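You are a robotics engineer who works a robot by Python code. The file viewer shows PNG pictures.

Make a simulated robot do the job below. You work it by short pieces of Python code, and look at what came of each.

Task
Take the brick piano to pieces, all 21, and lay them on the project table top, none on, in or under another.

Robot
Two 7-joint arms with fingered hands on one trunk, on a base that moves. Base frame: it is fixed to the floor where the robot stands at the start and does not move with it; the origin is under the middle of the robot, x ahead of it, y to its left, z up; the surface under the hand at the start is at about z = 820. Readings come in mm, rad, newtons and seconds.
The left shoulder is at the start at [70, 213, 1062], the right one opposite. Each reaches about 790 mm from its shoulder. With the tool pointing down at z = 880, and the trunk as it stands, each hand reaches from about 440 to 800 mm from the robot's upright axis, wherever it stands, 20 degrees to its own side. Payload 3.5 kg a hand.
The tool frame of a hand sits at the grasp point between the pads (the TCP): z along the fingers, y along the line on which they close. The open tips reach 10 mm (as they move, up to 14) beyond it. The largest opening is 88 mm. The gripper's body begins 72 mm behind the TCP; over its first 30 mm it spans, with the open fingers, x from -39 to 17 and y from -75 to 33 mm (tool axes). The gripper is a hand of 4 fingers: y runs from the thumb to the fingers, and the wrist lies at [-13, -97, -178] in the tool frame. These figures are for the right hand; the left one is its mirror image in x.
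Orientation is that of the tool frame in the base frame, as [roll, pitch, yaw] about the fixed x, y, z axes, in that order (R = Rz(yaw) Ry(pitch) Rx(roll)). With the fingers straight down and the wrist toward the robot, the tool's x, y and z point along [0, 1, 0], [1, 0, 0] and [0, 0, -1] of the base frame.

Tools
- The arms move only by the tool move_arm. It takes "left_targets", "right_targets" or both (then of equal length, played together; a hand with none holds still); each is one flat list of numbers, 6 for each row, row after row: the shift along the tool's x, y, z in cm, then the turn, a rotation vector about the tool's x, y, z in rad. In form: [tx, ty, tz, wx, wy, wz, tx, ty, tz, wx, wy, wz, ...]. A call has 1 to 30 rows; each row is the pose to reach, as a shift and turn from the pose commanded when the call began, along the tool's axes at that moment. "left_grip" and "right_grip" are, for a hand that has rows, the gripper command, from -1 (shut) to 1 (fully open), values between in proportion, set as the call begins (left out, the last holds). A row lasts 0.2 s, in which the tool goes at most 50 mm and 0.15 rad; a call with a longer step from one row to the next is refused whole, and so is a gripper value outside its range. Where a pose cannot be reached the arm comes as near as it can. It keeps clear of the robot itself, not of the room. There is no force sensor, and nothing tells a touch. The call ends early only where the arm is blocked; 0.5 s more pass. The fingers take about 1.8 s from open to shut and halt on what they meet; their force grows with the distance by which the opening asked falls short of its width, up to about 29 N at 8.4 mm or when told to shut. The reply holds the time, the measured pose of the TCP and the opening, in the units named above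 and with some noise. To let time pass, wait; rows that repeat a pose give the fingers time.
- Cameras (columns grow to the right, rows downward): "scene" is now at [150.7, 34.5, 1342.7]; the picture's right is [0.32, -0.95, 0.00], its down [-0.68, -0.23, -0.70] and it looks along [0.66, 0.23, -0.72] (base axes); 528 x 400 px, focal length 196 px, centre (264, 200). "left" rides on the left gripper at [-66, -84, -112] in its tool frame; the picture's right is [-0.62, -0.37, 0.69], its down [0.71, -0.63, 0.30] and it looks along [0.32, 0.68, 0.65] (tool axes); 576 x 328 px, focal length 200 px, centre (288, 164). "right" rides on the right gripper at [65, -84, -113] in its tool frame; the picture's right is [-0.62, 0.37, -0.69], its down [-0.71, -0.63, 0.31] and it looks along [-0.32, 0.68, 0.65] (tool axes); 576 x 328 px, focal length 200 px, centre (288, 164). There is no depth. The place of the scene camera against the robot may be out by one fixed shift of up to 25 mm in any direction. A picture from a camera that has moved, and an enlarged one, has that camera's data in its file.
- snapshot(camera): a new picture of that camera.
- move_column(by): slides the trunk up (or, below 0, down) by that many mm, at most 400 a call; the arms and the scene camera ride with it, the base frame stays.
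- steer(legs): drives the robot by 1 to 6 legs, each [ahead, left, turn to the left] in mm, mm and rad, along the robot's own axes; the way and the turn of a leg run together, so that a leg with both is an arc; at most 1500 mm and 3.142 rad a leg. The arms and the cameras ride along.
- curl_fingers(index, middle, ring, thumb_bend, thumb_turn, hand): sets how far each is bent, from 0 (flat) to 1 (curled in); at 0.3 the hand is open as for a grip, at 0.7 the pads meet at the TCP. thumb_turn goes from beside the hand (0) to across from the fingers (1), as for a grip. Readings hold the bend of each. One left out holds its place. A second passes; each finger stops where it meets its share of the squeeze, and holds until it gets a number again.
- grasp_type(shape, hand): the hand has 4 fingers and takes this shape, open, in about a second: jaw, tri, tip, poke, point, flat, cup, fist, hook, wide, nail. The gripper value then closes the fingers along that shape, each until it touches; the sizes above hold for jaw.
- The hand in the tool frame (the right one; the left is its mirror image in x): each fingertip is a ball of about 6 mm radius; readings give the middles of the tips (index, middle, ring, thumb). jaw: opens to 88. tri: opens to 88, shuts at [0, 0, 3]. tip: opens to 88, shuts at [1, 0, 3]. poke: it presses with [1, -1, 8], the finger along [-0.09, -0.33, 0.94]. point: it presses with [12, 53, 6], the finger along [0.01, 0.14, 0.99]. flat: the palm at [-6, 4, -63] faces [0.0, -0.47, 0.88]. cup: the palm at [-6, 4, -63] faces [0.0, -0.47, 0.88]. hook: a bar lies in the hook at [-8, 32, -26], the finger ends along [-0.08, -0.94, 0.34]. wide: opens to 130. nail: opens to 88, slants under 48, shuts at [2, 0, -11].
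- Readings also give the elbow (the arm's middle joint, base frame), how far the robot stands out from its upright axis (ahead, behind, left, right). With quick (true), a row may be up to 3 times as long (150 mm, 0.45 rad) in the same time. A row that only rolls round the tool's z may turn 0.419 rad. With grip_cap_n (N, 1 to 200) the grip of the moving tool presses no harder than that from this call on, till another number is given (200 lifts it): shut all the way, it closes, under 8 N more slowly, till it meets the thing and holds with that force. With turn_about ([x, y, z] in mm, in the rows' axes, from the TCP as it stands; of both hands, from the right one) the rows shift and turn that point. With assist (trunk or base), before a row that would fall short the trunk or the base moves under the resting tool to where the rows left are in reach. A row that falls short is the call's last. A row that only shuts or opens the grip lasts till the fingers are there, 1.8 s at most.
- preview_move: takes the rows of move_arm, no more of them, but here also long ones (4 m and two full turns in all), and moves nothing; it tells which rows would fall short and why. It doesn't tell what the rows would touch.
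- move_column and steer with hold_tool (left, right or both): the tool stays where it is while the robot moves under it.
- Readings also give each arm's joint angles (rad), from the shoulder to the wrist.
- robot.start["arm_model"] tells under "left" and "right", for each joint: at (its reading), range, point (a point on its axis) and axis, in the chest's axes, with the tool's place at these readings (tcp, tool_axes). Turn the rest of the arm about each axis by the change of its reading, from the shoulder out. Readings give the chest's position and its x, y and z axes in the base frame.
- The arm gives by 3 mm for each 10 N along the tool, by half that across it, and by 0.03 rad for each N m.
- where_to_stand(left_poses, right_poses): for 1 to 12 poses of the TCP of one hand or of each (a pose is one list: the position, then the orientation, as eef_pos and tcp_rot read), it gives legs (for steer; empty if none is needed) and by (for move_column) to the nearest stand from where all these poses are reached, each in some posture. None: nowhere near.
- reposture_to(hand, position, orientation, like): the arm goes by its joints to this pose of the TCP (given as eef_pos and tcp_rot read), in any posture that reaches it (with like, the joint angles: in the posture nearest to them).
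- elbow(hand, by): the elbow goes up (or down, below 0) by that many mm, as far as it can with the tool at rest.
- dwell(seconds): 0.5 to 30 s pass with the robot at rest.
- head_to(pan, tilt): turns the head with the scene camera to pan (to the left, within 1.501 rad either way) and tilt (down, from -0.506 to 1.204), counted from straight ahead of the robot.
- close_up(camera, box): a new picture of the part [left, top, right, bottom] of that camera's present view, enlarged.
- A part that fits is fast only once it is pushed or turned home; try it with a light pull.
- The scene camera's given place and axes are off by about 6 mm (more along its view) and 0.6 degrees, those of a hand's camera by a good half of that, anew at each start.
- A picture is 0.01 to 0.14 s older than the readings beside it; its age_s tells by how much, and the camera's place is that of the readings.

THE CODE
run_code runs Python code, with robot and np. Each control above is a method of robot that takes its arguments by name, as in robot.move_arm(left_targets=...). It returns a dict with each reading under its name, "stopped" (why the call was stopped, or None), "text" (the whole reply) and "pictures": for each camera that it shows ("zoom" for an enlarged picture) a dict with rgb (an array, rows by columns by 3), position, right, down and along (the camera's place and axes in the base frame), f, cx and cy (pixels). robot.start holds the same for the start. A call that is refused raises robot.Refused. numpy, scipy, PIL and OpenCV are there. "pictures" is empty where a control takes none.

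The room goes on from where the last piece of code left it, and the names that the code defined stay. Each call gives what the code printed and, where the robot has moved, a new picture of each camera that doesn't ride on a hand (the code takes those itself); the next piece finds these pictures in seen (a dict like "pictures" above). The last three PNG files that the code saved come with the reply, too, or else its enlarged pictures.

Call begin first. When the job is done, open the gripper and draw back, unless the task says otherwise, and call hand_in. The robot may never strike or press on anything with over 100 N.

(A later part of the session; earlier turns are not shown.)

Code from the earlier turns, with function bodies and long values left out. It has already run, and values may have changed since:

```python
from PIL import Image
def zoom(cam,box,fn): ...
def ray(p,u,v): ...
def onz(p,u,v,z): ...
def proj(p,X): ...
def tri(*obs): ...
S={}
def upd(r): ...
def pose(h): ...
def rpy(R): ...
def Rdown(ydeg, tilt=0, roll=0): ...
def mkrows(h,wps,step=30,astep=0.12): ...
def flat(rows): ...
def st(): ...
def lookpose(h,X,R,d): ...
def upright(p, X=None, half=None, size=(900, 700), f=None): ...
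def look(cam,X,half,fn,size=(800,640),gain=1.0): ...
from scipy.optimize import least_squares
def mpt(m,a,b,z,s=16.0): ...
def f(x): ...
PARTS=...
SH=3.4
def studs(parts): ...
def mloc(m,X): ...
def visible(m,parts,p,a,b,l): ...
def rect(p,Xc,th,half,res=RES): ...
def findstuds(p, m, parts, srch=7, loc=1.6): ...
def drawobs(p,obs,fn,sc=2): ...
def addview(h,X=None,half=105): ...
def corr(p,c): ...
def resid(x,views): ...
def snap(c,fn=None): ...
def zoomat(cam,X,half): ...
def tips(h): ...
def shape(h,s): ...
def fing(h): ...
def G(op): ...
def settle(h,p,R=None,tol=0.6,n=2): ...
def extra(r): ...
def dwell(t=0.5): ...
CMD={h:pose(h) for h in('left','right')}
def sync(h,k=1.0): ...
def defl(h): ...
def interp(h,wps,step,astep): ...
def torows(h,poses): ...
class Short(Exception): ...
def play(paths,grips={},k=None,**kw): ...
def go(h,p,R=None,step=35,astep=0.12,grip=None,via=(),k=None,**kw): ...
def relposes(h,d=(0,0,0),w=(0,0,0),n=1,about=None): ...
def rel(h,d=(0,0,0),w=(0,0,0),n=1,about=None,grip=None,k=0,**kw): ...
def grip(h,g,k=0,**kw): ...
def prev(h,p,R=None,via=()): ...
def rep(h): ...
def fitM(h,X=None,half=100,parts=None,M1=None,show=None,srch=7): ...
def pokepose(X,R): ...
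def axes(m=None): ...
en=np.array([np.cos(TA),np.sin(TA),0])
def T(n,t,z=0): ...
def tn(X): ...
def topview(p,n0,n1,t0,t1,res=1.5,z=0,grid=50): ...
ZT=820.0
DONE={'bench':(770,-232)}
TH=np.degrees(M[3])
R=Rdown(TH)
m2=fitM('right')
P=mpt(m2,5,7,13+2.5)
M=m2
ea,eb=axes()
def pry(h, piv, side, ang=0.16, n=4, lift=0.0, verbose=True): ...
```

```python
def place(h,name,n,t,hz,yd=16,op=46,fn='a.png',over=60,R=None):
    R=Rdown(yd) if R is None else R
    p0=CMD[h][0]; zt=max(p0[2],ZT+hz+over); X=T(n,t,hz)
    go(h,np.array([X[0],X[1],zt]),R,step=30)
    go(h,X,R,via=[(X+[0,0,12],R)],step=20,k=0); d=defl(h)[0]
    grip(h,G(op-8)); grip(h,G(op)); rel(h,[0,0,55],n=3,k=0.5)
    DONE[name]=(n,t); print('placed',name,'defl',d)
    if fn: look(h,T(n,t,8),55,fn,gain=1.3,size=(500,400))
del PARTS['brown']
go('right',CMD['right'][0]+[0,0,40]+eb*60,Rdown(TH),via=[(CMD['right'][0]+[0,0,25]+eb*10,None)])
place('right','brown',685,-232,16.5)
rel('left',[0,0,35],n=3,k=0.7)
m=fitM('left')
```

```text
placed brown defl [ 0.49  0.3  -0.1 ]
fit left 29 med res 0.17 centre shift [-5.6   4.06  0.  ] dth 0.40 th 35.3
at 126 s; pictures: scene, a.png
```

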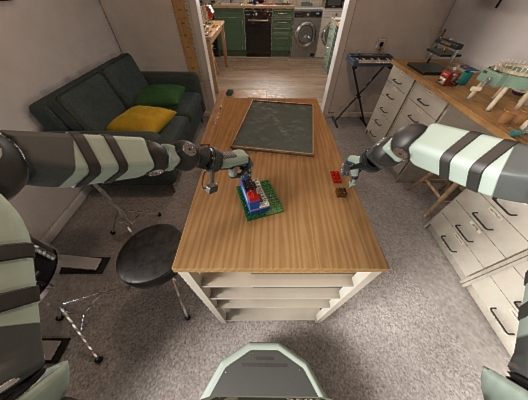

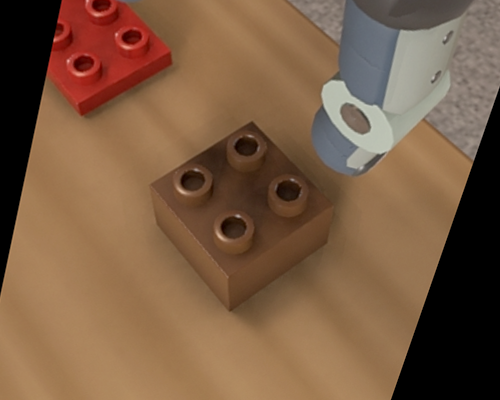

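```python
M=m; ea,eb=axes(); TH=np.degrees(M[3])
POKE={'left':np.array([-2.3,-0.3,3.2]),'right':np.array([2.0,-0.3,3.2])}
def hold(h,a,b,l,R,press=4.5,fit=True,over=45):
    global M
    if S[h+'_shape']!='poke': shape(h,'poke')
    X=mpt(M,a,b,l*6.4+6); 
    go(h,X+[0,0,22]-R@POKE[h],R,via=[(X+[0,0,over]-R@POKE[h],R)])
    if fit: M=fitM(h); X=mpt(M,a,b,l*6.4+6)
    go(h,X+[0,0,6]-R@POKE[h],R,step=10)
    go(h,X+[0,0,-press-1.5]-R@POKE[h],R,step=4,k=0)
    print('hold',h,'defl',defl(h)[0],'tip',mloc(M,tips(h)[0])-[a*16,b*16,l*6.4+6])
def unhold(h,up=40): rel(h,[0,0,up],n=max(3,int(up/20)),k=0.7)
rel('left',-eb*30+[0,0,20],n=2,k=0.5)
shape('left','tri'); grip('left',G(48))
RR=Rdown(88,22)
go('right',mpt(M,4,7,90)+eb*50,RR)
hold('right',4,7,0,RR)
ea,eb=axes(); TH=np.degrees(M[3])
R=Rdown(TH-90); P=mpt(M,5,2,71)
go('left',P+[0,0,28],R)
m=fitM('left'); P=mpt(m,5,2,71)
go('left',P,R,step=10); print([mloc(m,t)-[80,32,64] for t in tips('left')])
q=look('left',P,50,'a.png',gain=1.4)
z=zoomat('scene',P,130); Image.fromarray(z['rgb']).save('c.png')
```

```text
err right [-0.88  1.16 -3.15]
fit right 29 med res 0.11 centre shift [-0.17 -1.09  0.  ] dth -0.17 th 35.1
hold right defl [-0.75 -1.04  3.37] tip [-0.65 -0.67 -1.92]
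fit left 26 med res 0.16 centre shift [0.64 0.32 0.  ] dth 0.10 th 35.2
  err left [-0.26  2.53 -2.15]
[array([-5.47, 28.59,  1.74]), array([ 8.23, 27.56,  1.34]), array([21.73, -8.2 , 51.27]), array([  0.47, -32.13,   1.35])]
at 140 s; pictures: scene, a.png, c.png
```

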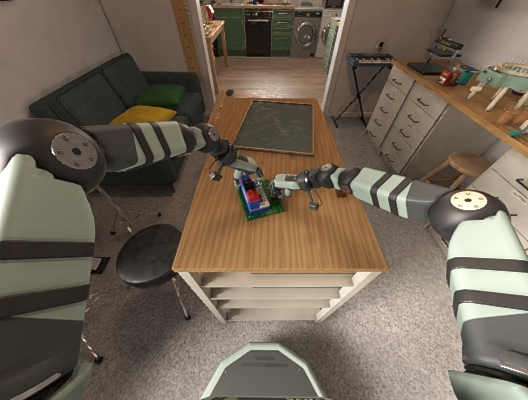

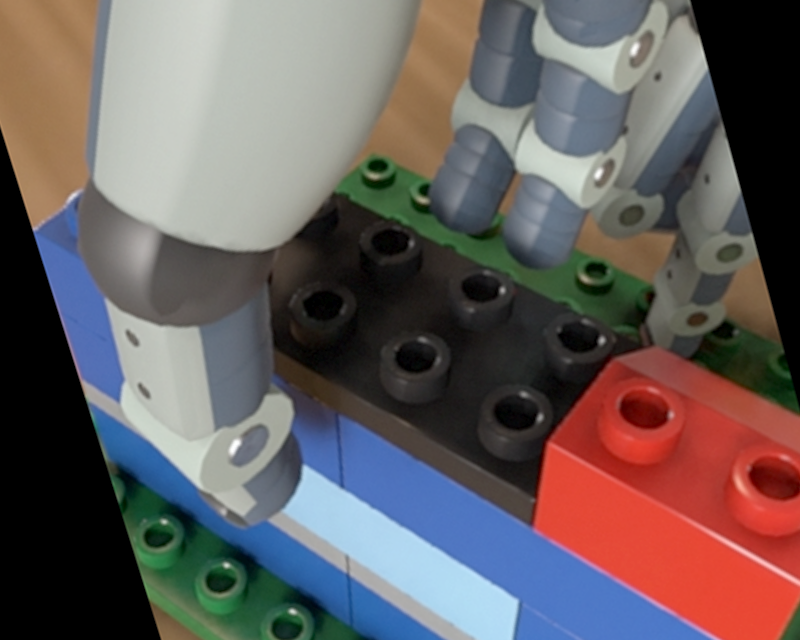

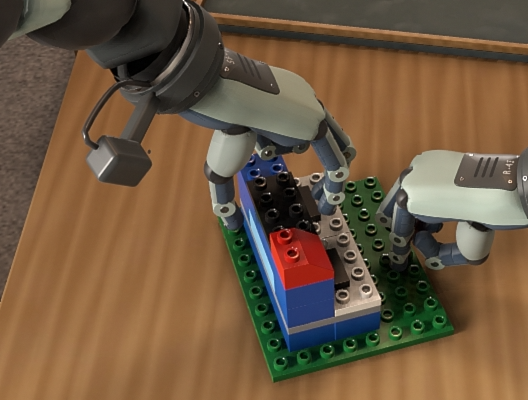

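```python
def relfit(h,parts=None,m0=None,half=75,X=None,show=None):
    # model pose (x,y,z,yaw) as seen in this hand's present reading frame
    parts=PARTS if parts is None else parts; m=(M if m0 is None else m0).copy()
    z=zoomat(h,pose(h)[0]+[0,0,-10] if X is None else X,half)
    for it in range(2):
        ob=np.array(findstuds(z,m,parts,srch=5 if it==0 else 3,loc=2.5 if it==0 else 1.3))
        if len(ob)<5: print('few studs',len(ob)); return None
        z0=(M if m0 is None else m0)[2]
        def f(x): return np.r_[(proj(z,np.array([mpt(x,a,b,l*6.4+SH) for a,b,l in ob[:,:3]]))-ob[:,3:5]).ravel(),(x[2]-z0)/1.0]
        s=least_squares(f,m,loss='cauchy',f_scale=1.0); m=s.x
    if show: drawobs(z,ob,show)
    return m,len(ob),np.median(np.abs(s.fun))
def align(h,a,b,zz,R,tol=0.7,n=3,**kw):
    for i in range(n):
        r=relfit(h,**kw)
        if r is None: return None
        m,k,res=r; e=mpt(m,a,b,zz)-pose(h)[0]
        print('  align',h,'studs',k,'res %.2f'%res,'err',e,'dz_model %.1f'%(m[2]-M[2]),'yaw %.1f'%np.degrees(m[3]))
        if np.linalg.norm(e)<tol or i==n-1: break
        play({h:[(CMD[h][0]+e,R)]*2},k=0)
    return m
m=align('left',5,2,71,R); print([mloc(m,t)-[80,32,64] for t in tips('left')])
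grip('left',-1,grip_cap_n=15); rep('left')
m=relfit('left')[0]; print([mloc(m,t)-[80,32,64] for t in tips('left')])
q=look('left',P,50,'a.png',gain=1.4)
```

```text
align left studs 24 res 0.17 err [ 0.17 -2.39  4.07] dz_model 1.9 yaw 35.2
  align left studs 24 res 0.23 err [-2.8   1.4  -2.04] dz_model 0.8 yaw 35.2
  align left studs 24 res 0.25 err [ 1.69 -0.67 -2.22] dz_model -1.0 yaw 35.1
[array([-7.91, 29.26,  6.22]), array([ 5.8 , 28.31,  5.93]), array([19.15, -7.61, 55.78]), array([ -1.55, -31.42,   5.57])]
left defl [0.76 1.04 0.07] rot(mrad) [ 3. -7. -4.] open 28.7 tips [[-6.8, 22.4, 2.4], [6.7, 22.2, 3.0], [21.2, -5.7, -46.9], [0.1, -18.4, 1.4]]
[array([-7.72, 20.98,  6.95]), array([ 5.79, 20.85,  6.45]), array([20.02, -7.06, 56.42]), array([ -0.63, -19.79,   7.94])]
at 143 s; pictures: scene, a.png
```

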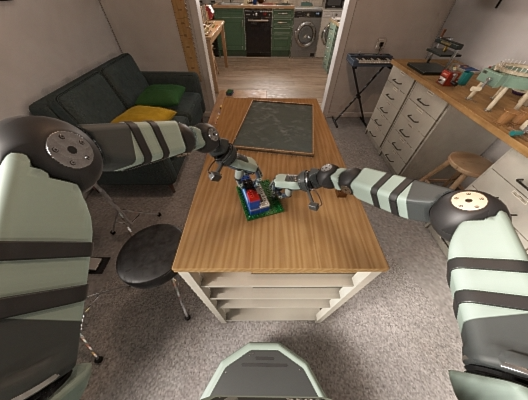

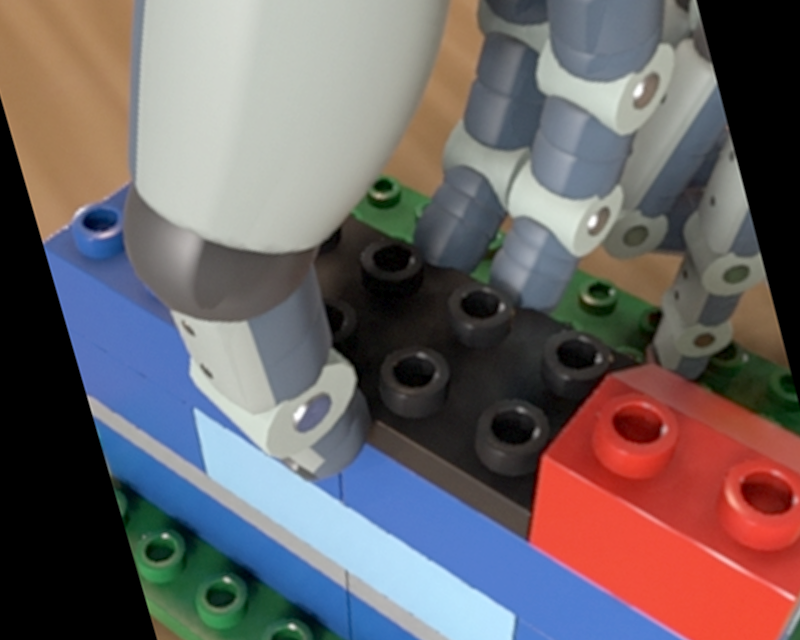

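```python
def align(h,a,b,zz,R,tol=0.8,n=4,gain=0.7,**kw):
    for i in range(n):
        dwell(0.5)
        r=relfit(h,**kw)
        if r is None: return None
        m,k,res=r; e=mpt(m,a,b,zz)-pose(h)[0]
        print('  align',h,'studs',k,'res %.2f'%res,'err',e,'dz_model %.1f'%(m[2]-M[2]),'yaw %.1f'%np.degrees(m[3]))
        if (abs(e[2])<tol and np.linalg.norm(e[:2])<1.6*tol) or i==n-1: break
        play({h:[(CMD[h][0]+gain*e,R)]*2},k=0)
    return m
grip('left',G(42))
m=align('left',5,2,70.5,R)
grip('left',-1,grip_cap_n=15); rep('left')
m=relfit('left')[0]; print([mloc(m,t)-[80,32,64] for t in tips('left')])
q=look('left',P,50,'a.png',gain=1.4)
```

```text
align left studs 24 res 0.26 err [ 1.66  0.12 -2.06] dz_model -0.0 yaw 35.2
  align left studs 23 res 0.25 err [ 1.04 -0.54 -0.62] dz_model 0.9 yaw 35.2
left defl [ 1.6  -1.35  4.71] rot(mrad) [ 1. -9. -4.] open 24.1 tips [[-8.4, 16.2, 3.4], [7.4, 16.9, 2.0], [20.9, -4.7, -50.2], [-1.2, -15.1, 0.7]]
[array([-9.2 , 17.93,  6.72]), array([ 6.58, 18.7 ,  8.25]), array([19.77, -3.07, 60.46]), array([ -1.87, -13.35,   9.34])]
at 148 s; pictures: scene, a.png
```

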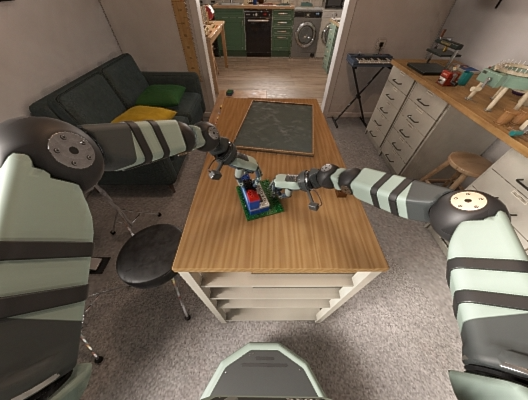

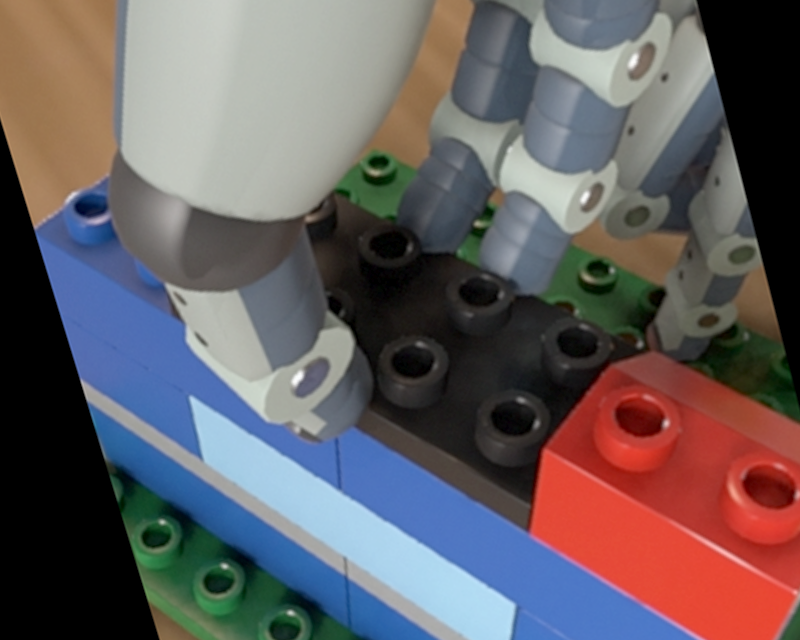

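```python
grip('left',G(44))
R=Rdown(TH-90,2.5)
play({'left':[(CMD['left'][0]+[0,0,-1],R)]*2},k=0)
m=align('left',5,2,68.3,R); print([mloc(m,t)-[80,32,64] for t in tips('left')])
grip('left',-1,grip_cap_n=15); rep('left')
m=relfit('left')[0]; print([mloc(m,t)-[80,32,64] for t in tips('left')])
q=look('left',P,50,'a.png',gain=1.4)
```

```text
align left studs 25 res 0.27 err [ 0.91  0.14 -1.99] dz_model -0.5 yaw 35.3
  align left studs 25 res 0.23 err [-0.74  0.67 -1.98] dz_model -0.3 yaw 35.2
  align left studs 25 res 0.25 err [ 2.09 -0.44  0.3 ] dz_model 0.3 yaw 35.2
  align left studs 25 res 0.29 err [-2.1  -0.9   0.22] dz_model -0.5 yaw 35.3
[array([-5.23, 28.05,  2.34]), array([10.57, 28.34,  2.45]), array([23.48, -6.49, 50.08]), array([  2.61, -28.04,  -0.34])]
left defl [ 0.92  1.09 -0.02] rot(mrad) [-3. -2. -3.] open 26.7 tips [[-8.0, 18.9, 3.3], [7.4, 18.8, 2.9], [20.7, -5.5, -47.7], [0.0, -20.2, 2.5]]
[array([-5.95, 20.12,  1.49]), array([ 9.45, 20.13,  1.89]), array([22.97, -6.44, 51.27]), array([  2.37, -18.91,   0.43])]
at 155 s; pictures: scene, a.png
```

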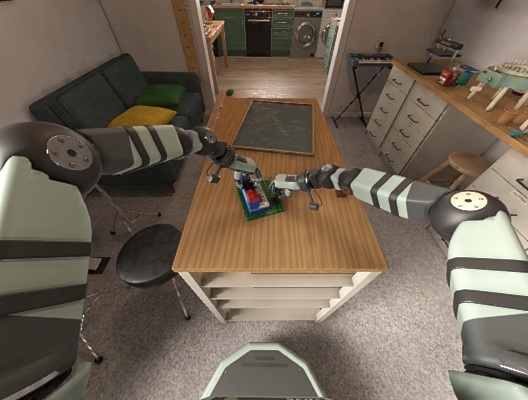

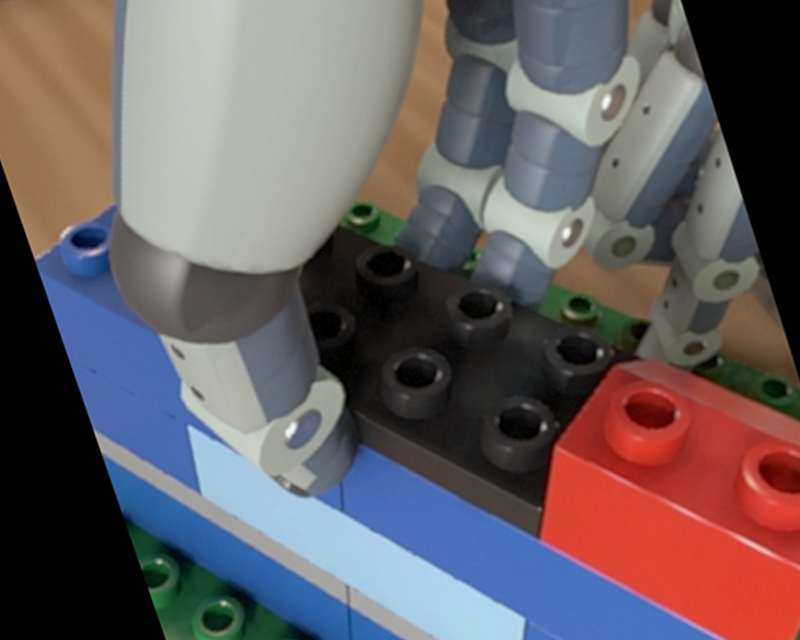

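```python
pry('left',mpt(M,5,1,64),eb,ang=0.18,n=4,lift=1.5)
q=look('left',P,50,'a.png',gain=1.4,size=(600,480))
q=look('right',P-[0,0,25],70,'b.png',gain=1.4)
```

```text
pry 0 [ 1.12  1.56 -0.61] [ 6.  2. -3.] 25.7 | other [-0.35 -1.64  1.77]
  pry 1 [0.03 1.3  0.61] [ 5.  2. -2.] 25.6 | other [0.45 0.16 2.87]
  pry 2 [0.76 0.02 2.54] [-0. -3.  0.] 24.4 | other [ 0.25 -0.04  2.77]
  pry 3 [1.11 1.61 2.58] [ 1. -9.  4.] 22.7 | other [0.45 0.26 2.97]
at 158 s; pictures: scene, a.png, b.png
```

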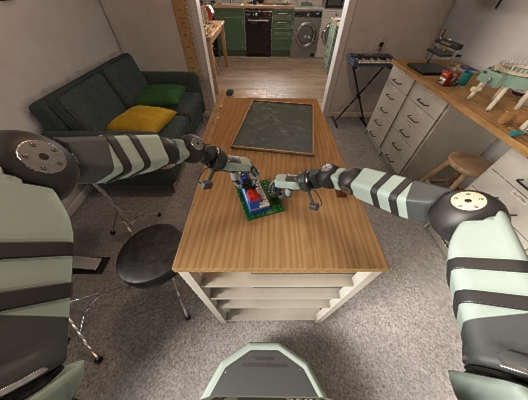

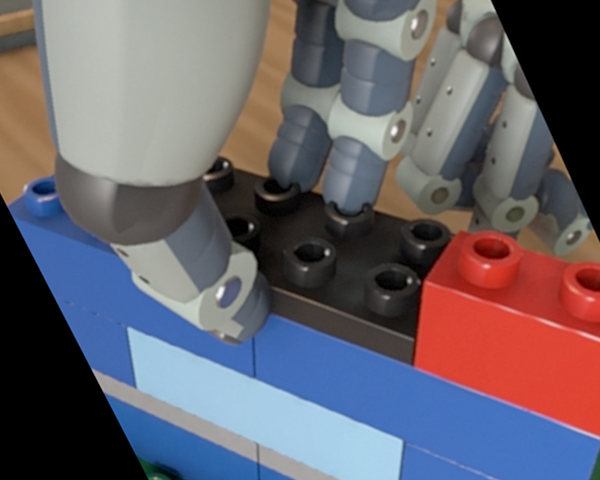

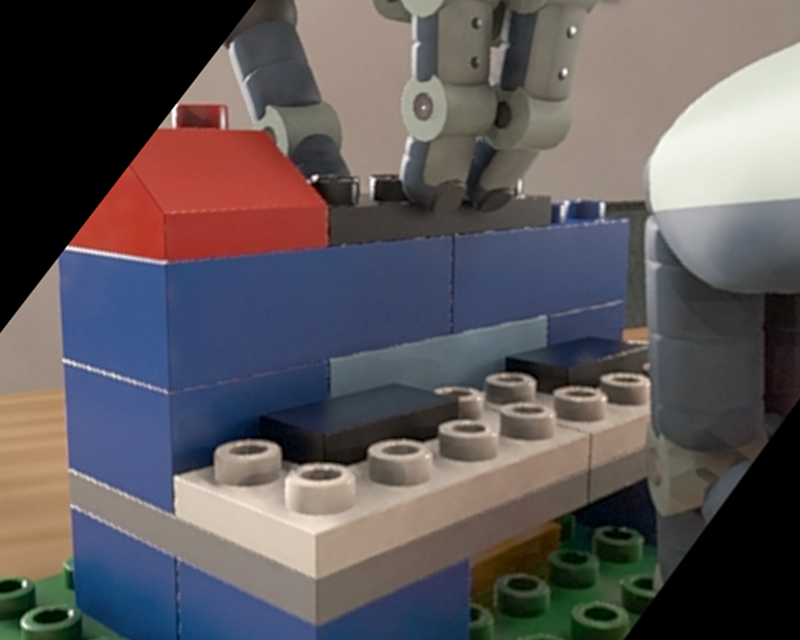

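```python
PARTS['gold']=(4,6,3,4,0,1,0)
grip('left',G(46))
R=Rdown(TH-90,1.0)
m=fitM('left'); M=m; P=mpt(M,5,2,69)
go('left',P,R,step=5)
m=align('left',5,2,69.0,R,n=3); print([mloc(m,t)-[80,32,64] for t in tips('left')])
grip('left',-1,grip_cap_n=200); rep('left')
m=relfit('left')[0]; print([mloc(m,t)-[80,32,64] for t in tips('left')])
Xb=mpt(M,5,3,66)
ims=[upright(zoomat('right',Xb,32),Xb,36,(500,330))['rgb']]
for i in range(3):
    pry('left',mpt(M,5,1,64),eb,ang=0.035,n=1)
    ims.append(upright(zoomat('right',Xb,32),Xb,36,(500,330))['rgb'])
Image.fromarray(np.vstack([np.hstack(ims[:2]),np.hstack(ims[2:])])).save('a.png')
```

```text
fit left 20 med res 0.13 centre shift [-0.18  2.35  0.  ] dth 0.71 th 35.8
  align left studs 26 res 0.22 err [ 0.37  0.26 -2.1 ] dz_model -0.4 yaw 35.7
  align left studs 25 res 0.25 err [-0.5   0.95  1.53] dz_model 0.5 yaw 35.7
  align left studs 26 res 0.28 err [ 3.08 -0.38  0.52] dz_model 1.0 yaw 35.7
[array([-9.98, 27.15,  2.22]), array([ 4.21, 27.56,  1.62]), array([18.51, -8.23, 51.36]), array([ -2.46, -32.33,   0.53])]
left defl [-0.69 -0.95  0.  ] rot(mrad) [-3. -2. -3.] open 23.3 tips [[-7.2, 19.6, 2.5], [7.1, 20.6, 2.8], [21.1, -5.6, -50.9], [-0.4, -18.7, 3.3]]
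[array([-9.9 , 17.49,  2.42]), array([ 4.39, 18.7 ,  2.15]), array([18.78, -8.45, 55.27]), array([ -2.54, -20.68,   0.8 ])]
  pry 0 [-0.77 -0.8  -0.43] [ 3. -3. -5.] 22.9 | other [ 0.05 -0.64  2.57]
  pry 0 [-0.15  0.22 -1.16] [ 9.  1. -3.] 22.5 | other [-0.75 -1.04  1.97]
  pry 0 [-0.12  0.43 -1.88] [ 8.  3. -5.] 22.4 | other [-0.75 -1.04  1.87]
at 169 s; pictures: scene, a.png
```

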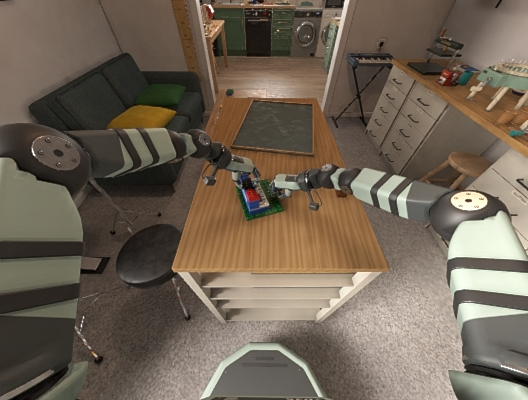

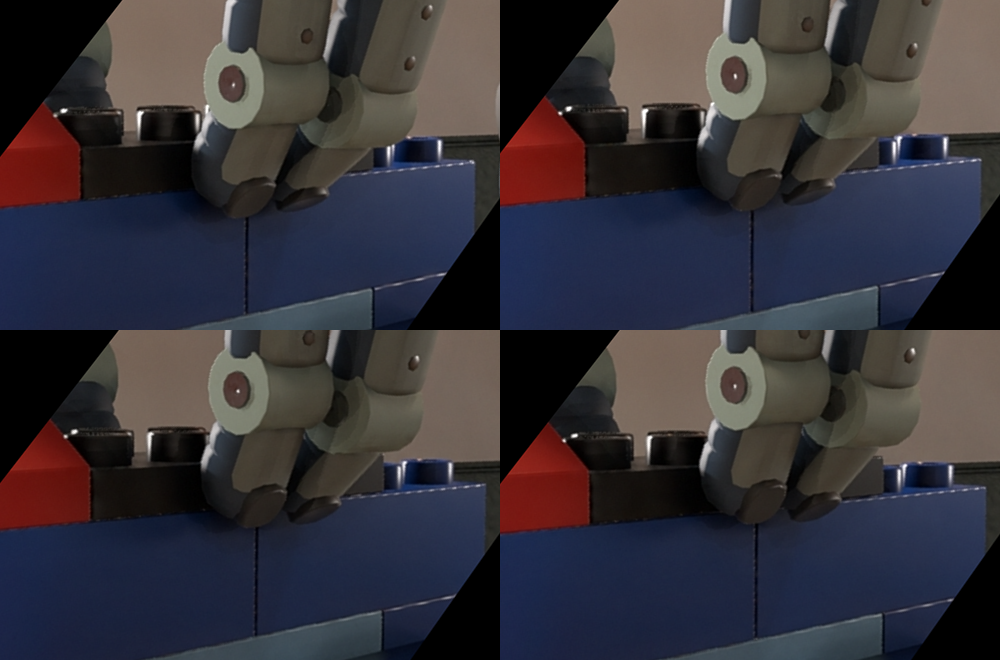

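```python
ims=[]
for i in range(4):
    pry('left',mpt(M,5,1,64),eb,ang=0.025,n=1,lift=0.3)
    ims.append(upright(zoomat('right',Xb,32),Xb,36,(500,330))['rgb'])
    if S['left_opening']<20.5: break
while len(ims)<4: ims.append(ims[-1]*0)
Image.fromarray(np.vstack([np.hstack(ims[:2]),np.hstack(ims[2:])])).save('a.png')
q=look('left',P-[0,0,25],75,'b.png',gain=1.4,size=(700,560))
```

```text
pry 0 [ 0.78  1.29 -1.54] [ 5. -2.  0.] 22.6 | other [-0.75 -0.94  1.87]
  pry 0 [-0.61 -0.27 -1.3 ] [9. 0. 2.] 22.6 | other [-0.95 -0.84  2.07]
  pry 0 [-0.39 -0.04 -2.06] [8. 1. 4.] 22.6 | other [-0.85 -0.94  2.17]
  pry 0 [ 0.24 -0.42 -2.01] [9. 0. 5.] 23.5 | other [-0.75 -0.74  2.27]
at 172 s; pictures: scene, a.png, b.png
```

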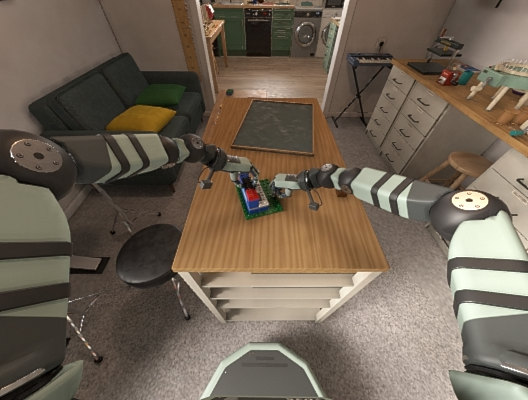

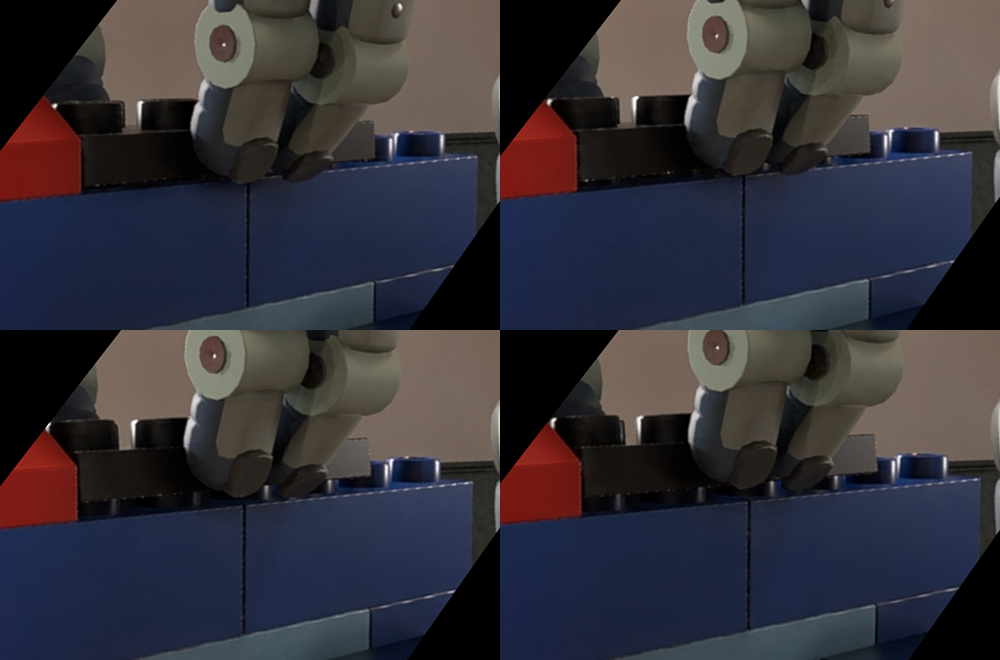

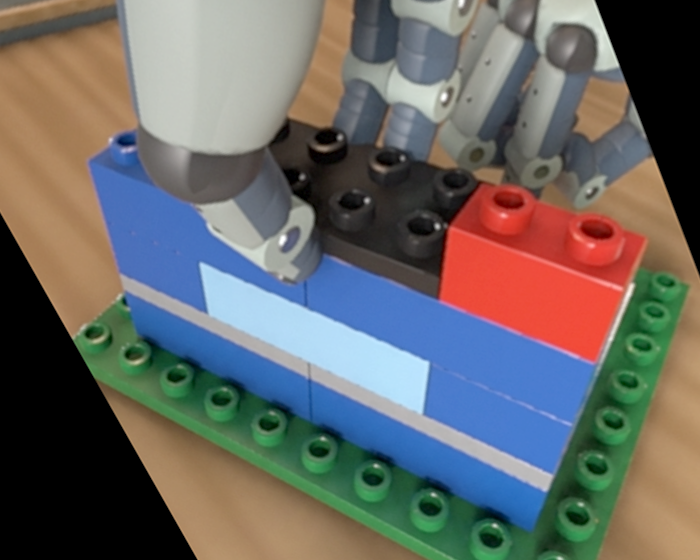

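```python
ims=[]
for i in range(4):
    pry('left',mpt(M,5,3,68+i),-eb,ang=0.035,n=1,lift=1.2)
    ims.append(upright(zoomat('right',Xb,32),Xb,36,(500,330))['rgb'])
Image.fromarray(np.vstack([np.hstack(ims[:2]),np.hstack(ims[2:])])).save('a.png')
q=look('left',P-[0,0,25],75,'b.png',gain=1.4,size=(700,560))
```

```text
pry 0 [ 0.32  0.05 -0.34] [ 3.  4. -2.] 23.5 | other [-0.55  0.86  2.47]
  pry 0 [ 1.39  0.43 -0.16] [ 4. -4.  2.] 22.9 | other [-0.65  0.86  2.67]
  pry 0 [ 0.44  0.45 -1.17] [ 1. -3.  0.] 22.9 | other [-0.75  1.16  2.57]
  pry 0 [ 1.08 -0.72 -0.88] [ 0. -1.  4.] 22.5 | other [-0.85  1.26  2.77]
at 175 s; pictures: scene, a.png, b.png
```

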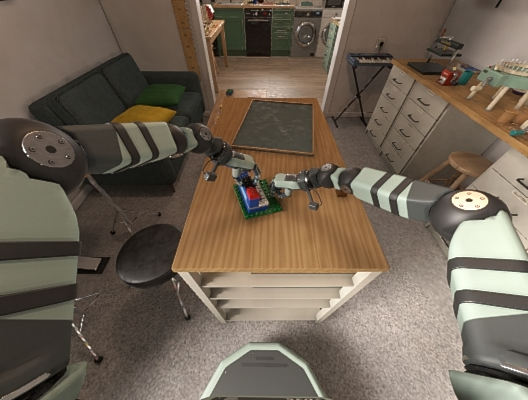

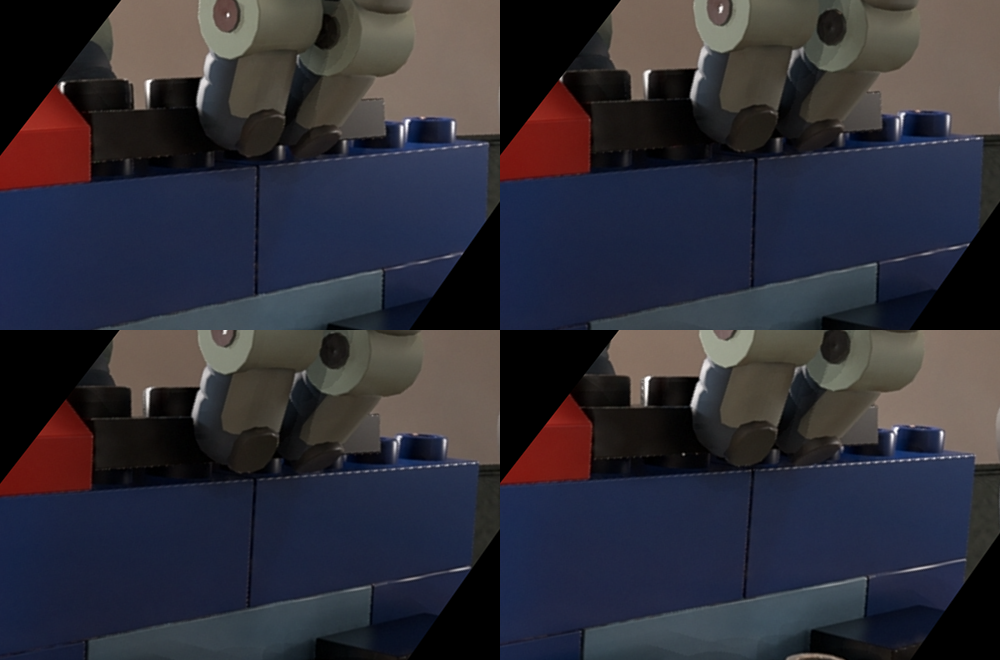

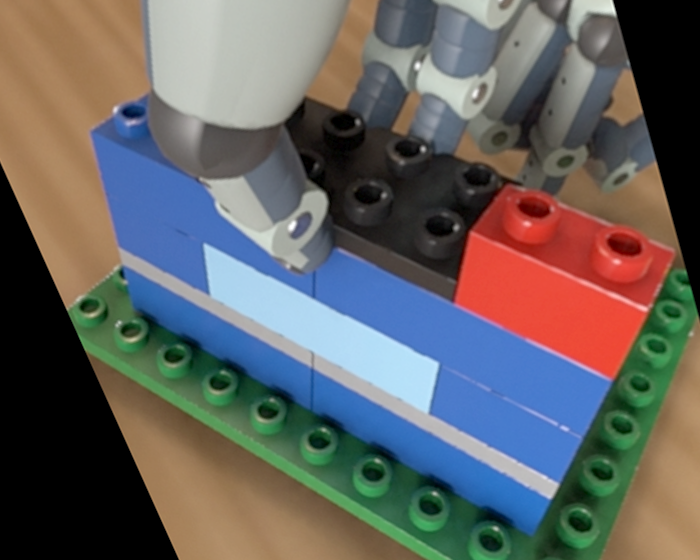

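```python
for i in range(4):
    pry('left',mpt(M,5,3,72-i),eb,ang=0.035,n=1,lift=-1.1,verbose=False)
ims=[upright(zoomat('right',Xb,32),Xb,36,(500,330))['rgb']]
for i in range(3):
    pry('left',mpt(M,5,1,65),eb,ang=0.05,n=1,lift=0.7)
    ims.append(upright(zoomat('right',Xb,32),Xb,36,(500,330))['rgb'])
Image.fromarray(np.vstack([np.hstack(ims[:2]),np.hstack(ims[2:])])).save('a.png')
q=look('left',P-[0,0,25],75,'b.png',gain=1.4,size=(700,560))
```

```text
pry 0 [0.33 3.16 3.02] [-1. -7.  4.] 9.6 | other [ 0.55 -1.44  2.87]
  pry 0 [1.14 1.63 2.56] [-4. -7.  4.] 9.5 | other [-0.85 -3.14  3.47]
  pry 0 [0.98 3.45 1.13] [-0. -6.  7.] 9.5 | other [-0.95 -3.04  3.37]
at 181 s; pictures: scene, a.png, b.png
```

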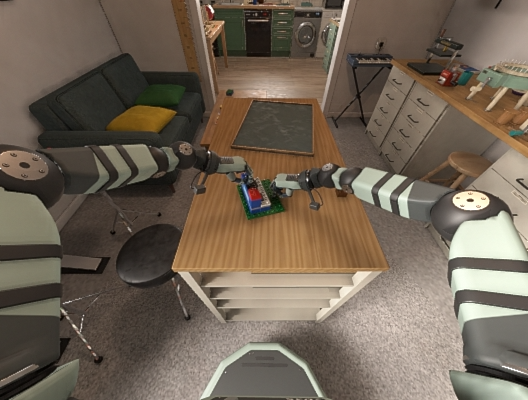

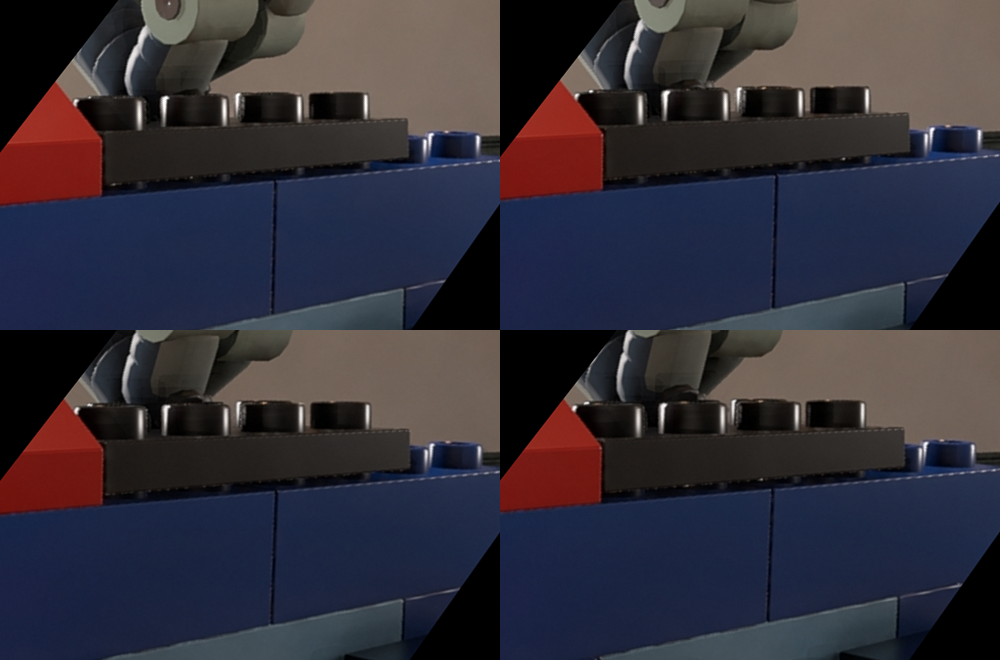

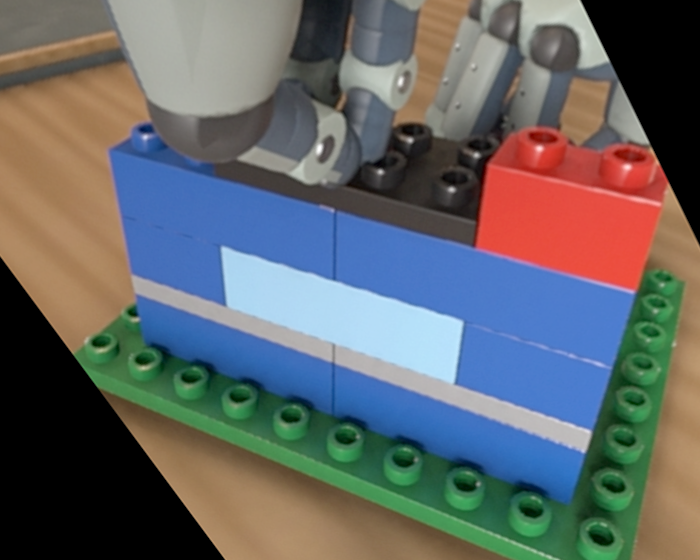

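```python
rel('left',[0,0,8],n=2,k=0.8); grip('left',G(50),k=0.5)
R=Rdown(TH-90,2.0); go('left',mpt(M,5,2,92),R,step=10)
PB=PARTS.pop('blk'); PARTS['blkx']=(3,7,1,3,10,11,0)
M=fitM('left'); ea,eb=axes(); TH=np.degrees(M[3]); print('holder',mloc(M,tips('right')[0])-[64,112,6],defl('right')[0])
R=Rdown(TH-90,2.0); P=mpt(M,5,2,69)
go('left',P,R,step=8)
m=align('left',5,2,69.0,R,n=3); print([mloc(m,t)-[80,32,64] for t in tips('left')])
grip('left',-1); rep('left')
m=relfit('left')[0]; print([mloc(m,t)-[80,32,64] for t in tips('left')])
Xb=mpt(M,5,3,66)
ims=[upright(zoomat('right',Xb,32),Xb,36,(500,330))['rgb']]
for i in range(3):
    pry('left',mpt(M,5,1,64.5),eb,ang=0.07,n=1,lift=0.5)
    ims.append(upright(zoomat('right',Xb,32),Xb,36,(500,330))['rgb'])
Image.fromarray(np.vstack([np.hstack(ims[:2]),np.hstack(ims[2:])])).save('a.png')
q=look('left',P-[0,0,25],75,'b.png',gain=1.4,size=(700,560))
```

```text
fit left 23 med res 0.11 centre shift [0.59 1.96 0.  ] dth 0.01 th 35.8
holder [-0.83 -0.5  -2.28] [-1.25  1.06  2.77]
  align left studs 21 res 0.24 err [0.06 2.44 1.53] dz_model 0.6 yaw 35.9
  align left studs 21 res 0.23 err [ 0.12 -0.09  0.91] dz_model 0.5 yaw 35.9
  align left studs 20 res 0.15 err [-0.06 -0.06  0.43] dz_model 0.4 yaw 35.9
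[array([-6.43, 31.25,  2.31]), array([ 6.67, 31.  ,  3.21]), array([20.49, -7.16, 50.56]), array([  0.3 , -31.61,   1.11])]
left defl [-0.38 -2.02 -0.92] rot(mrad) [-1. -1. -4.] open 26.1 tips [[-7.3, 19.0, 3.6], [7.4, 18.9, 2.6], [21.6, -6.7, -47.7], [-0.2, -19.0, 1.7]]
[array([-8.97, 19.95,  1.82]), array([ 5.73, 19.85,  2.82]), array([20.01, -7.53, 52.15]), array([ -1.76, -18.08,   2.33])]
  pry 0 [ 0.28 -0.89 -2.06] [ 6.  1. -1.] 21.4 | other [-1.45 -0.44  0.47]
  pry 0 [ 0.6  -1.43 -3.26] [ 5.  1. -0.] 22.0 | other [-1.55 -0.24  0.87]
  pry 0 [ 0.49 -1.17 -0.82] [-1. -0. -4.] 22.0 | other [-1.65 -0.14  0.67]
at 193 s; pictures: scene, a.png, b.png
```

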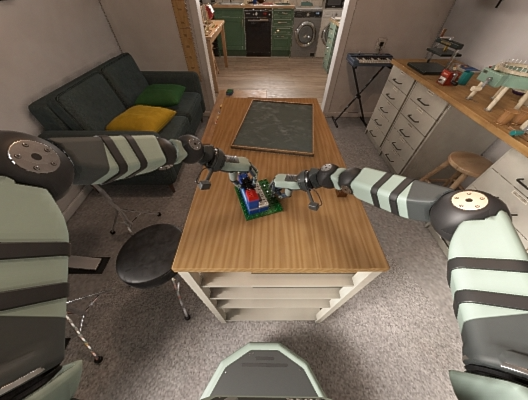

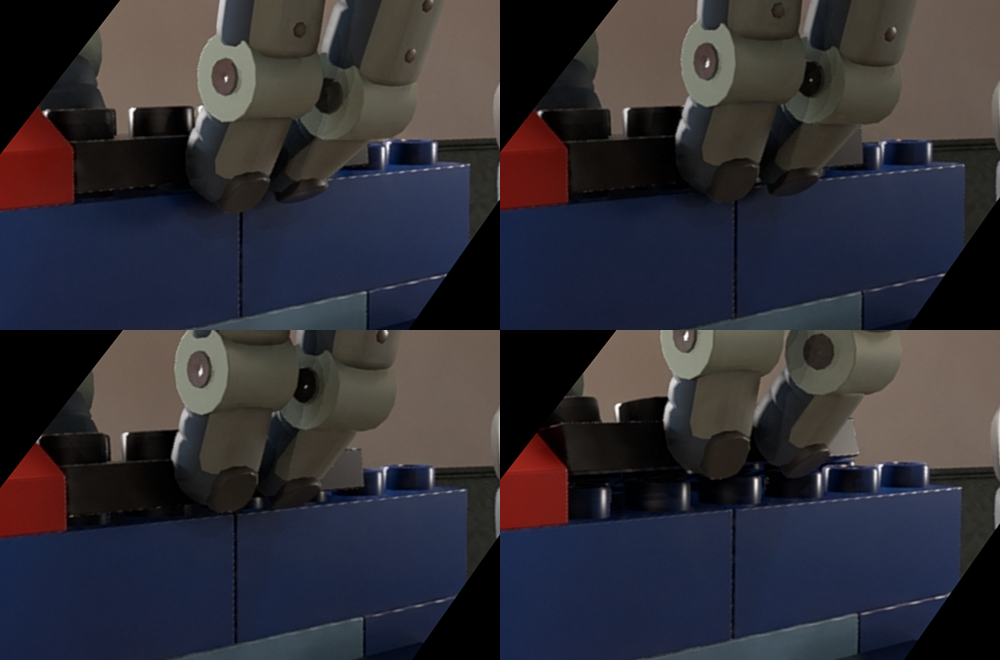

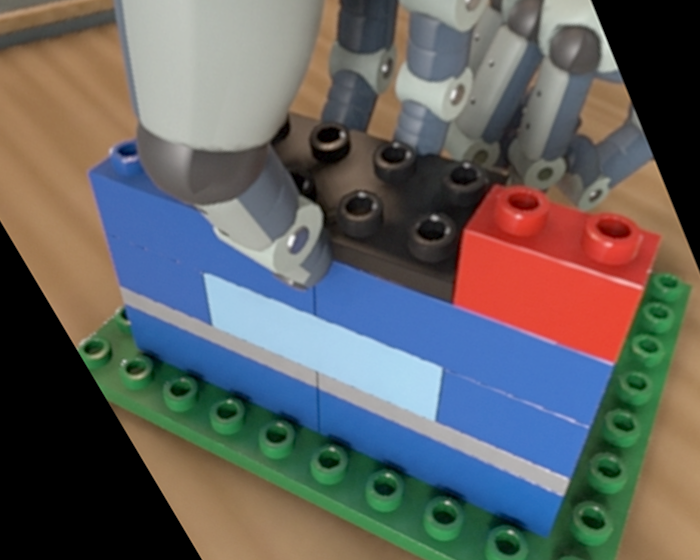

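```python
ims=[]
for i in range(2):
    rel('left',np.array([0,0,4.])-eb*0.6,n=3); rep('left')
    ims.append(upright(zoomat('right',Xb,40),Xb,46,(500,330))['rgb'])
Image.fromarray(np.hstack(ims[:2])).save('a.png')
q=look('left',P-[0,0,25],75,'b.png',gain=1.4,size=(600,480))
```

```text
left defl [ 1.34 -1.55 -3.02] rot(mrad) [-3.  1. -5.] open 21.7 tips [[-8.1, 18.9, 2.9], [9.9, 17.5, 3.2], [20.7, -3.5, -55.7], [-0.8, -19.3, 2.2]]
left defl [-0.11 -0.74 -0.72] rot(mrad) [-2. -2. -2.] open 22.3 tips [[-5.0, 19.0, 3.6], [11.5, 16.6, 3.4], [20.7, -3.5, -55.7], [-2.2, -18.4, 2.0]]
at 195 s; pictures: scene, a.png, b.png
```

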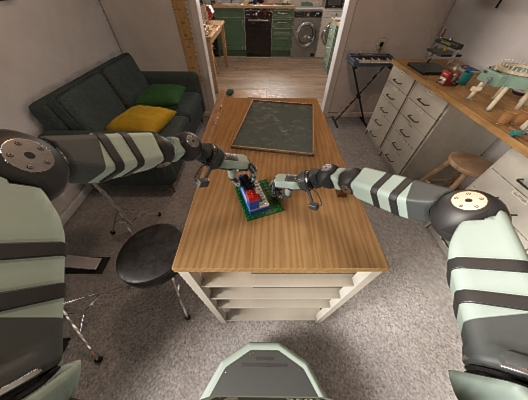

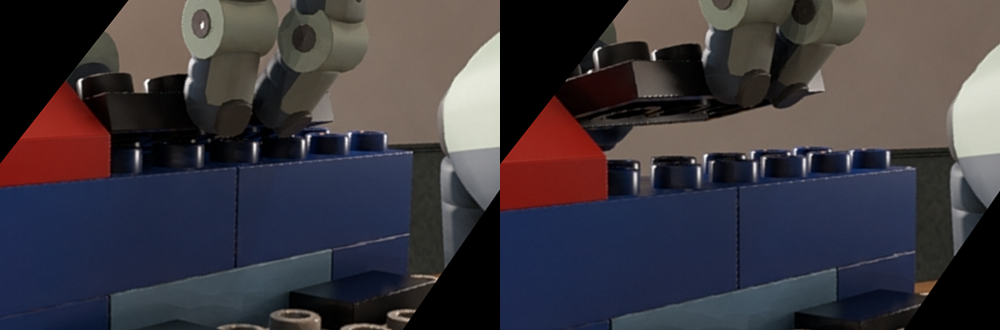

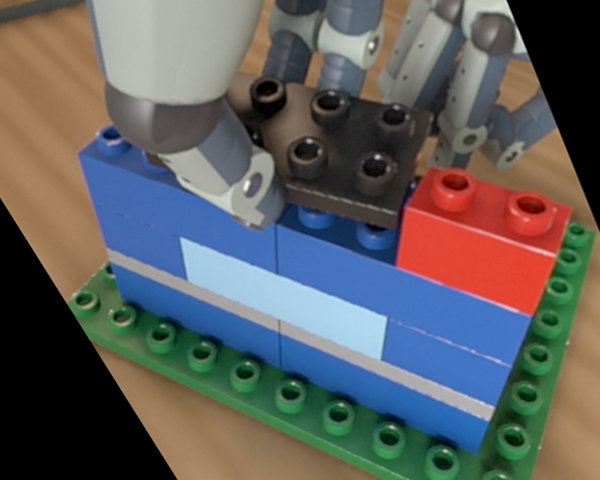

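```python
del PARTS['blkx']
rel('left',np.array([0,0,22.])+ea*4-eb*6,n=3,k=0.5,grip=-1,grip_cap_n=12); rep('left')
p0=CMD['left'][0]
go('left',np.r_[T(815,222)[:2],p0[2]],Rdown(10,1),step=25,astep=0.1)
go('left',T(815,222,30),Rdown(10,1),step=20); rep('left')
q=look('left',T(815,222,20),60,'a.png',gain=1.4,size=(600,480))
```

```text
left defl [-0.12 -0.92  0.44] rot(mrad) [-1. -1. -1.] open 25.3 tips [[-7.0, 16.8, 2.9], [7.1, 18.4, 2.8], [20.7, -3.5, -55.7], [1.3, -21.0, 2.2]]
  >> left hand out of reach, approached as far as the arm can: row 12 (row 12: the arm is stretched; short by 19.0 mm and 0.087 rad)
  !! left off by [ -9.34 -13.94   0.24]
Traceback (most recent call last):
  File "code37", line 5, in <module>
    go('left',np.r_[T(815,222)[:2],p0[2]],Rdown(10,1),step=25,astep=0.1)
    ~~^^^^^^^^^^^^^^^^^^^^^^^^^^^^^^^^^^^^^^^^^^^^^^^^^^^^^^^^^^^^^^^^^^
  File "code16", line 42, in go
    r=play({h:ps[:30]},{h:grip},k,**kw); ps=ps[30:]
  File "code16", line 37, in play
    if bad: raise Short(r['stopped'])
            ^^^^^^^^^^^^^^^^^^^^^^^^^
Short: None
at 199 s; pictures: scene
```

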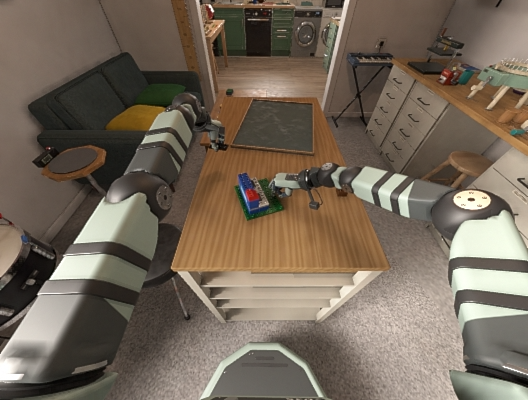

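```python
st(); print(tn(pose('left')[0]))
prev('left',T(785,228,30),Rdown(16,1))
go('left',T(785,228,30),Rdown(16,1),via=[(T(780,228,70),Rdown(16,1))],step=20); rep('left')
q=look('left',T(785,228,20),60,'a.png',gain=1.4,size=(600,480))
```

```text
left [712.9, 424.1, 933.1] [3.104, 0.008, 1.645] open 25.2 tri q [1.777, 0.012, 0.195, 0.241, 0.049, -0.867, -0.293] elbow [321.7, 349.3, 1087.5]
right [626.9, 193.2, 832.3] [2.754, 0.0, 3.111] open 0.1 poke q [1.712, 0.452, 0.981, 1.225, -0.003, -0.532, -1.536] elbow [449.5, -166.1, 1081.6]
base [31.4, 46.4, 0.281] chest [32.5, 45.0, 1057.1]
[802.18 211.17 113.1 ]
every row is in reach
  err left [-3.85  0.16 -0.8 ]
left defl [-1.15  0.05 -0.24] rot(mrad) [-0.  0.  1.] open 25.2 tips [[-6.6, 18.2, 3.3], [5.8, 18.6, 2.8], [20.7, -3.5, -55.7], [-0.9, -21.0, 2.7]]
at 201 s; pictures: scene, a.png
```

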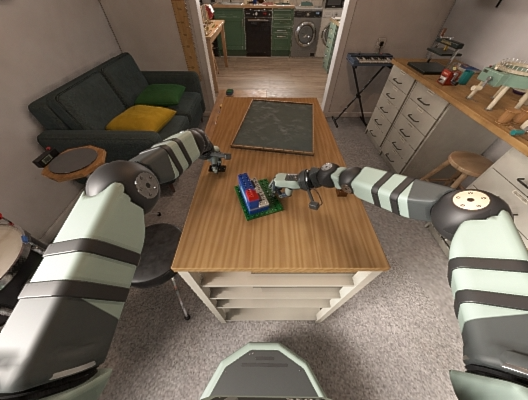

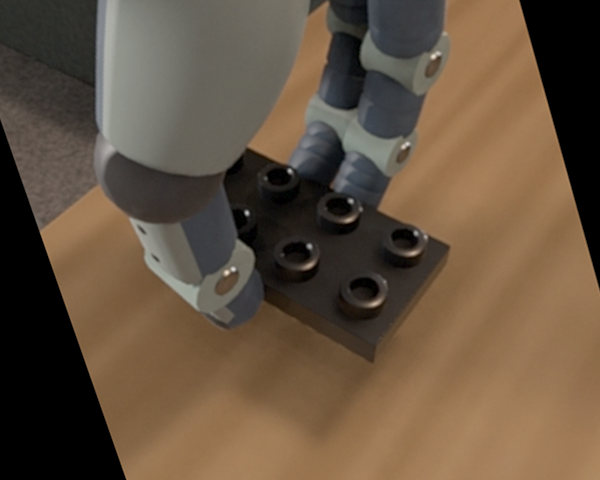

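```python
go('left',T(785,228,9.5),Rdown(16,1),step=8,k=0); print(defl('left')[0])
grip('left',G(38)); grip('left',G(48)); rel('left',[0,0,60]-en*15,n=3,k=0.6); DONE['blk']=(785,228)
look('left',T(785,228,5),55,'a.png',gain=1.3,size=(500,400))
R=Rdown(TH,1); P=mpt(M,2,1.75,78)
go('left',P+[0,0,35],R,via=[(T(720,200,140),Rdown(25))])
M=fitM('left'); ea,eb=axes(); TH=np.degrees(M[3]); R=Rdown(TH,1); P=mpt(M,2,1.75,78)
go('left',P,R,step=10)
m=align('left',2,1.75,78,R,n=2,tol=1.2)
look('left',P,55,'b.png',gain=1.3,size=(600,480)); print('holder',mloc(M,tips('right')[0])-[64,112,6],defl('right')[0])
```

```text
[-1.05 -1.44  0.7 ]
fit left 49 med res 0.14 centre shift [-3.19 -0.02  0.  ] dth 1.22 th 37.0
  align left studs 43 res 0.15 err [-1.46  2.28 -1.95] dz_model -0.9 yaw 37.0
  align left studs 45 res 0.22 err [0.23 0.47 1.61] dz_model 0.7 yaw 37.0
holder [ 1.12  3.49 -2.6 ] [ 0.05 -0.44  1.67]
at 211 s; pictures: scene, a.png, b.png
```

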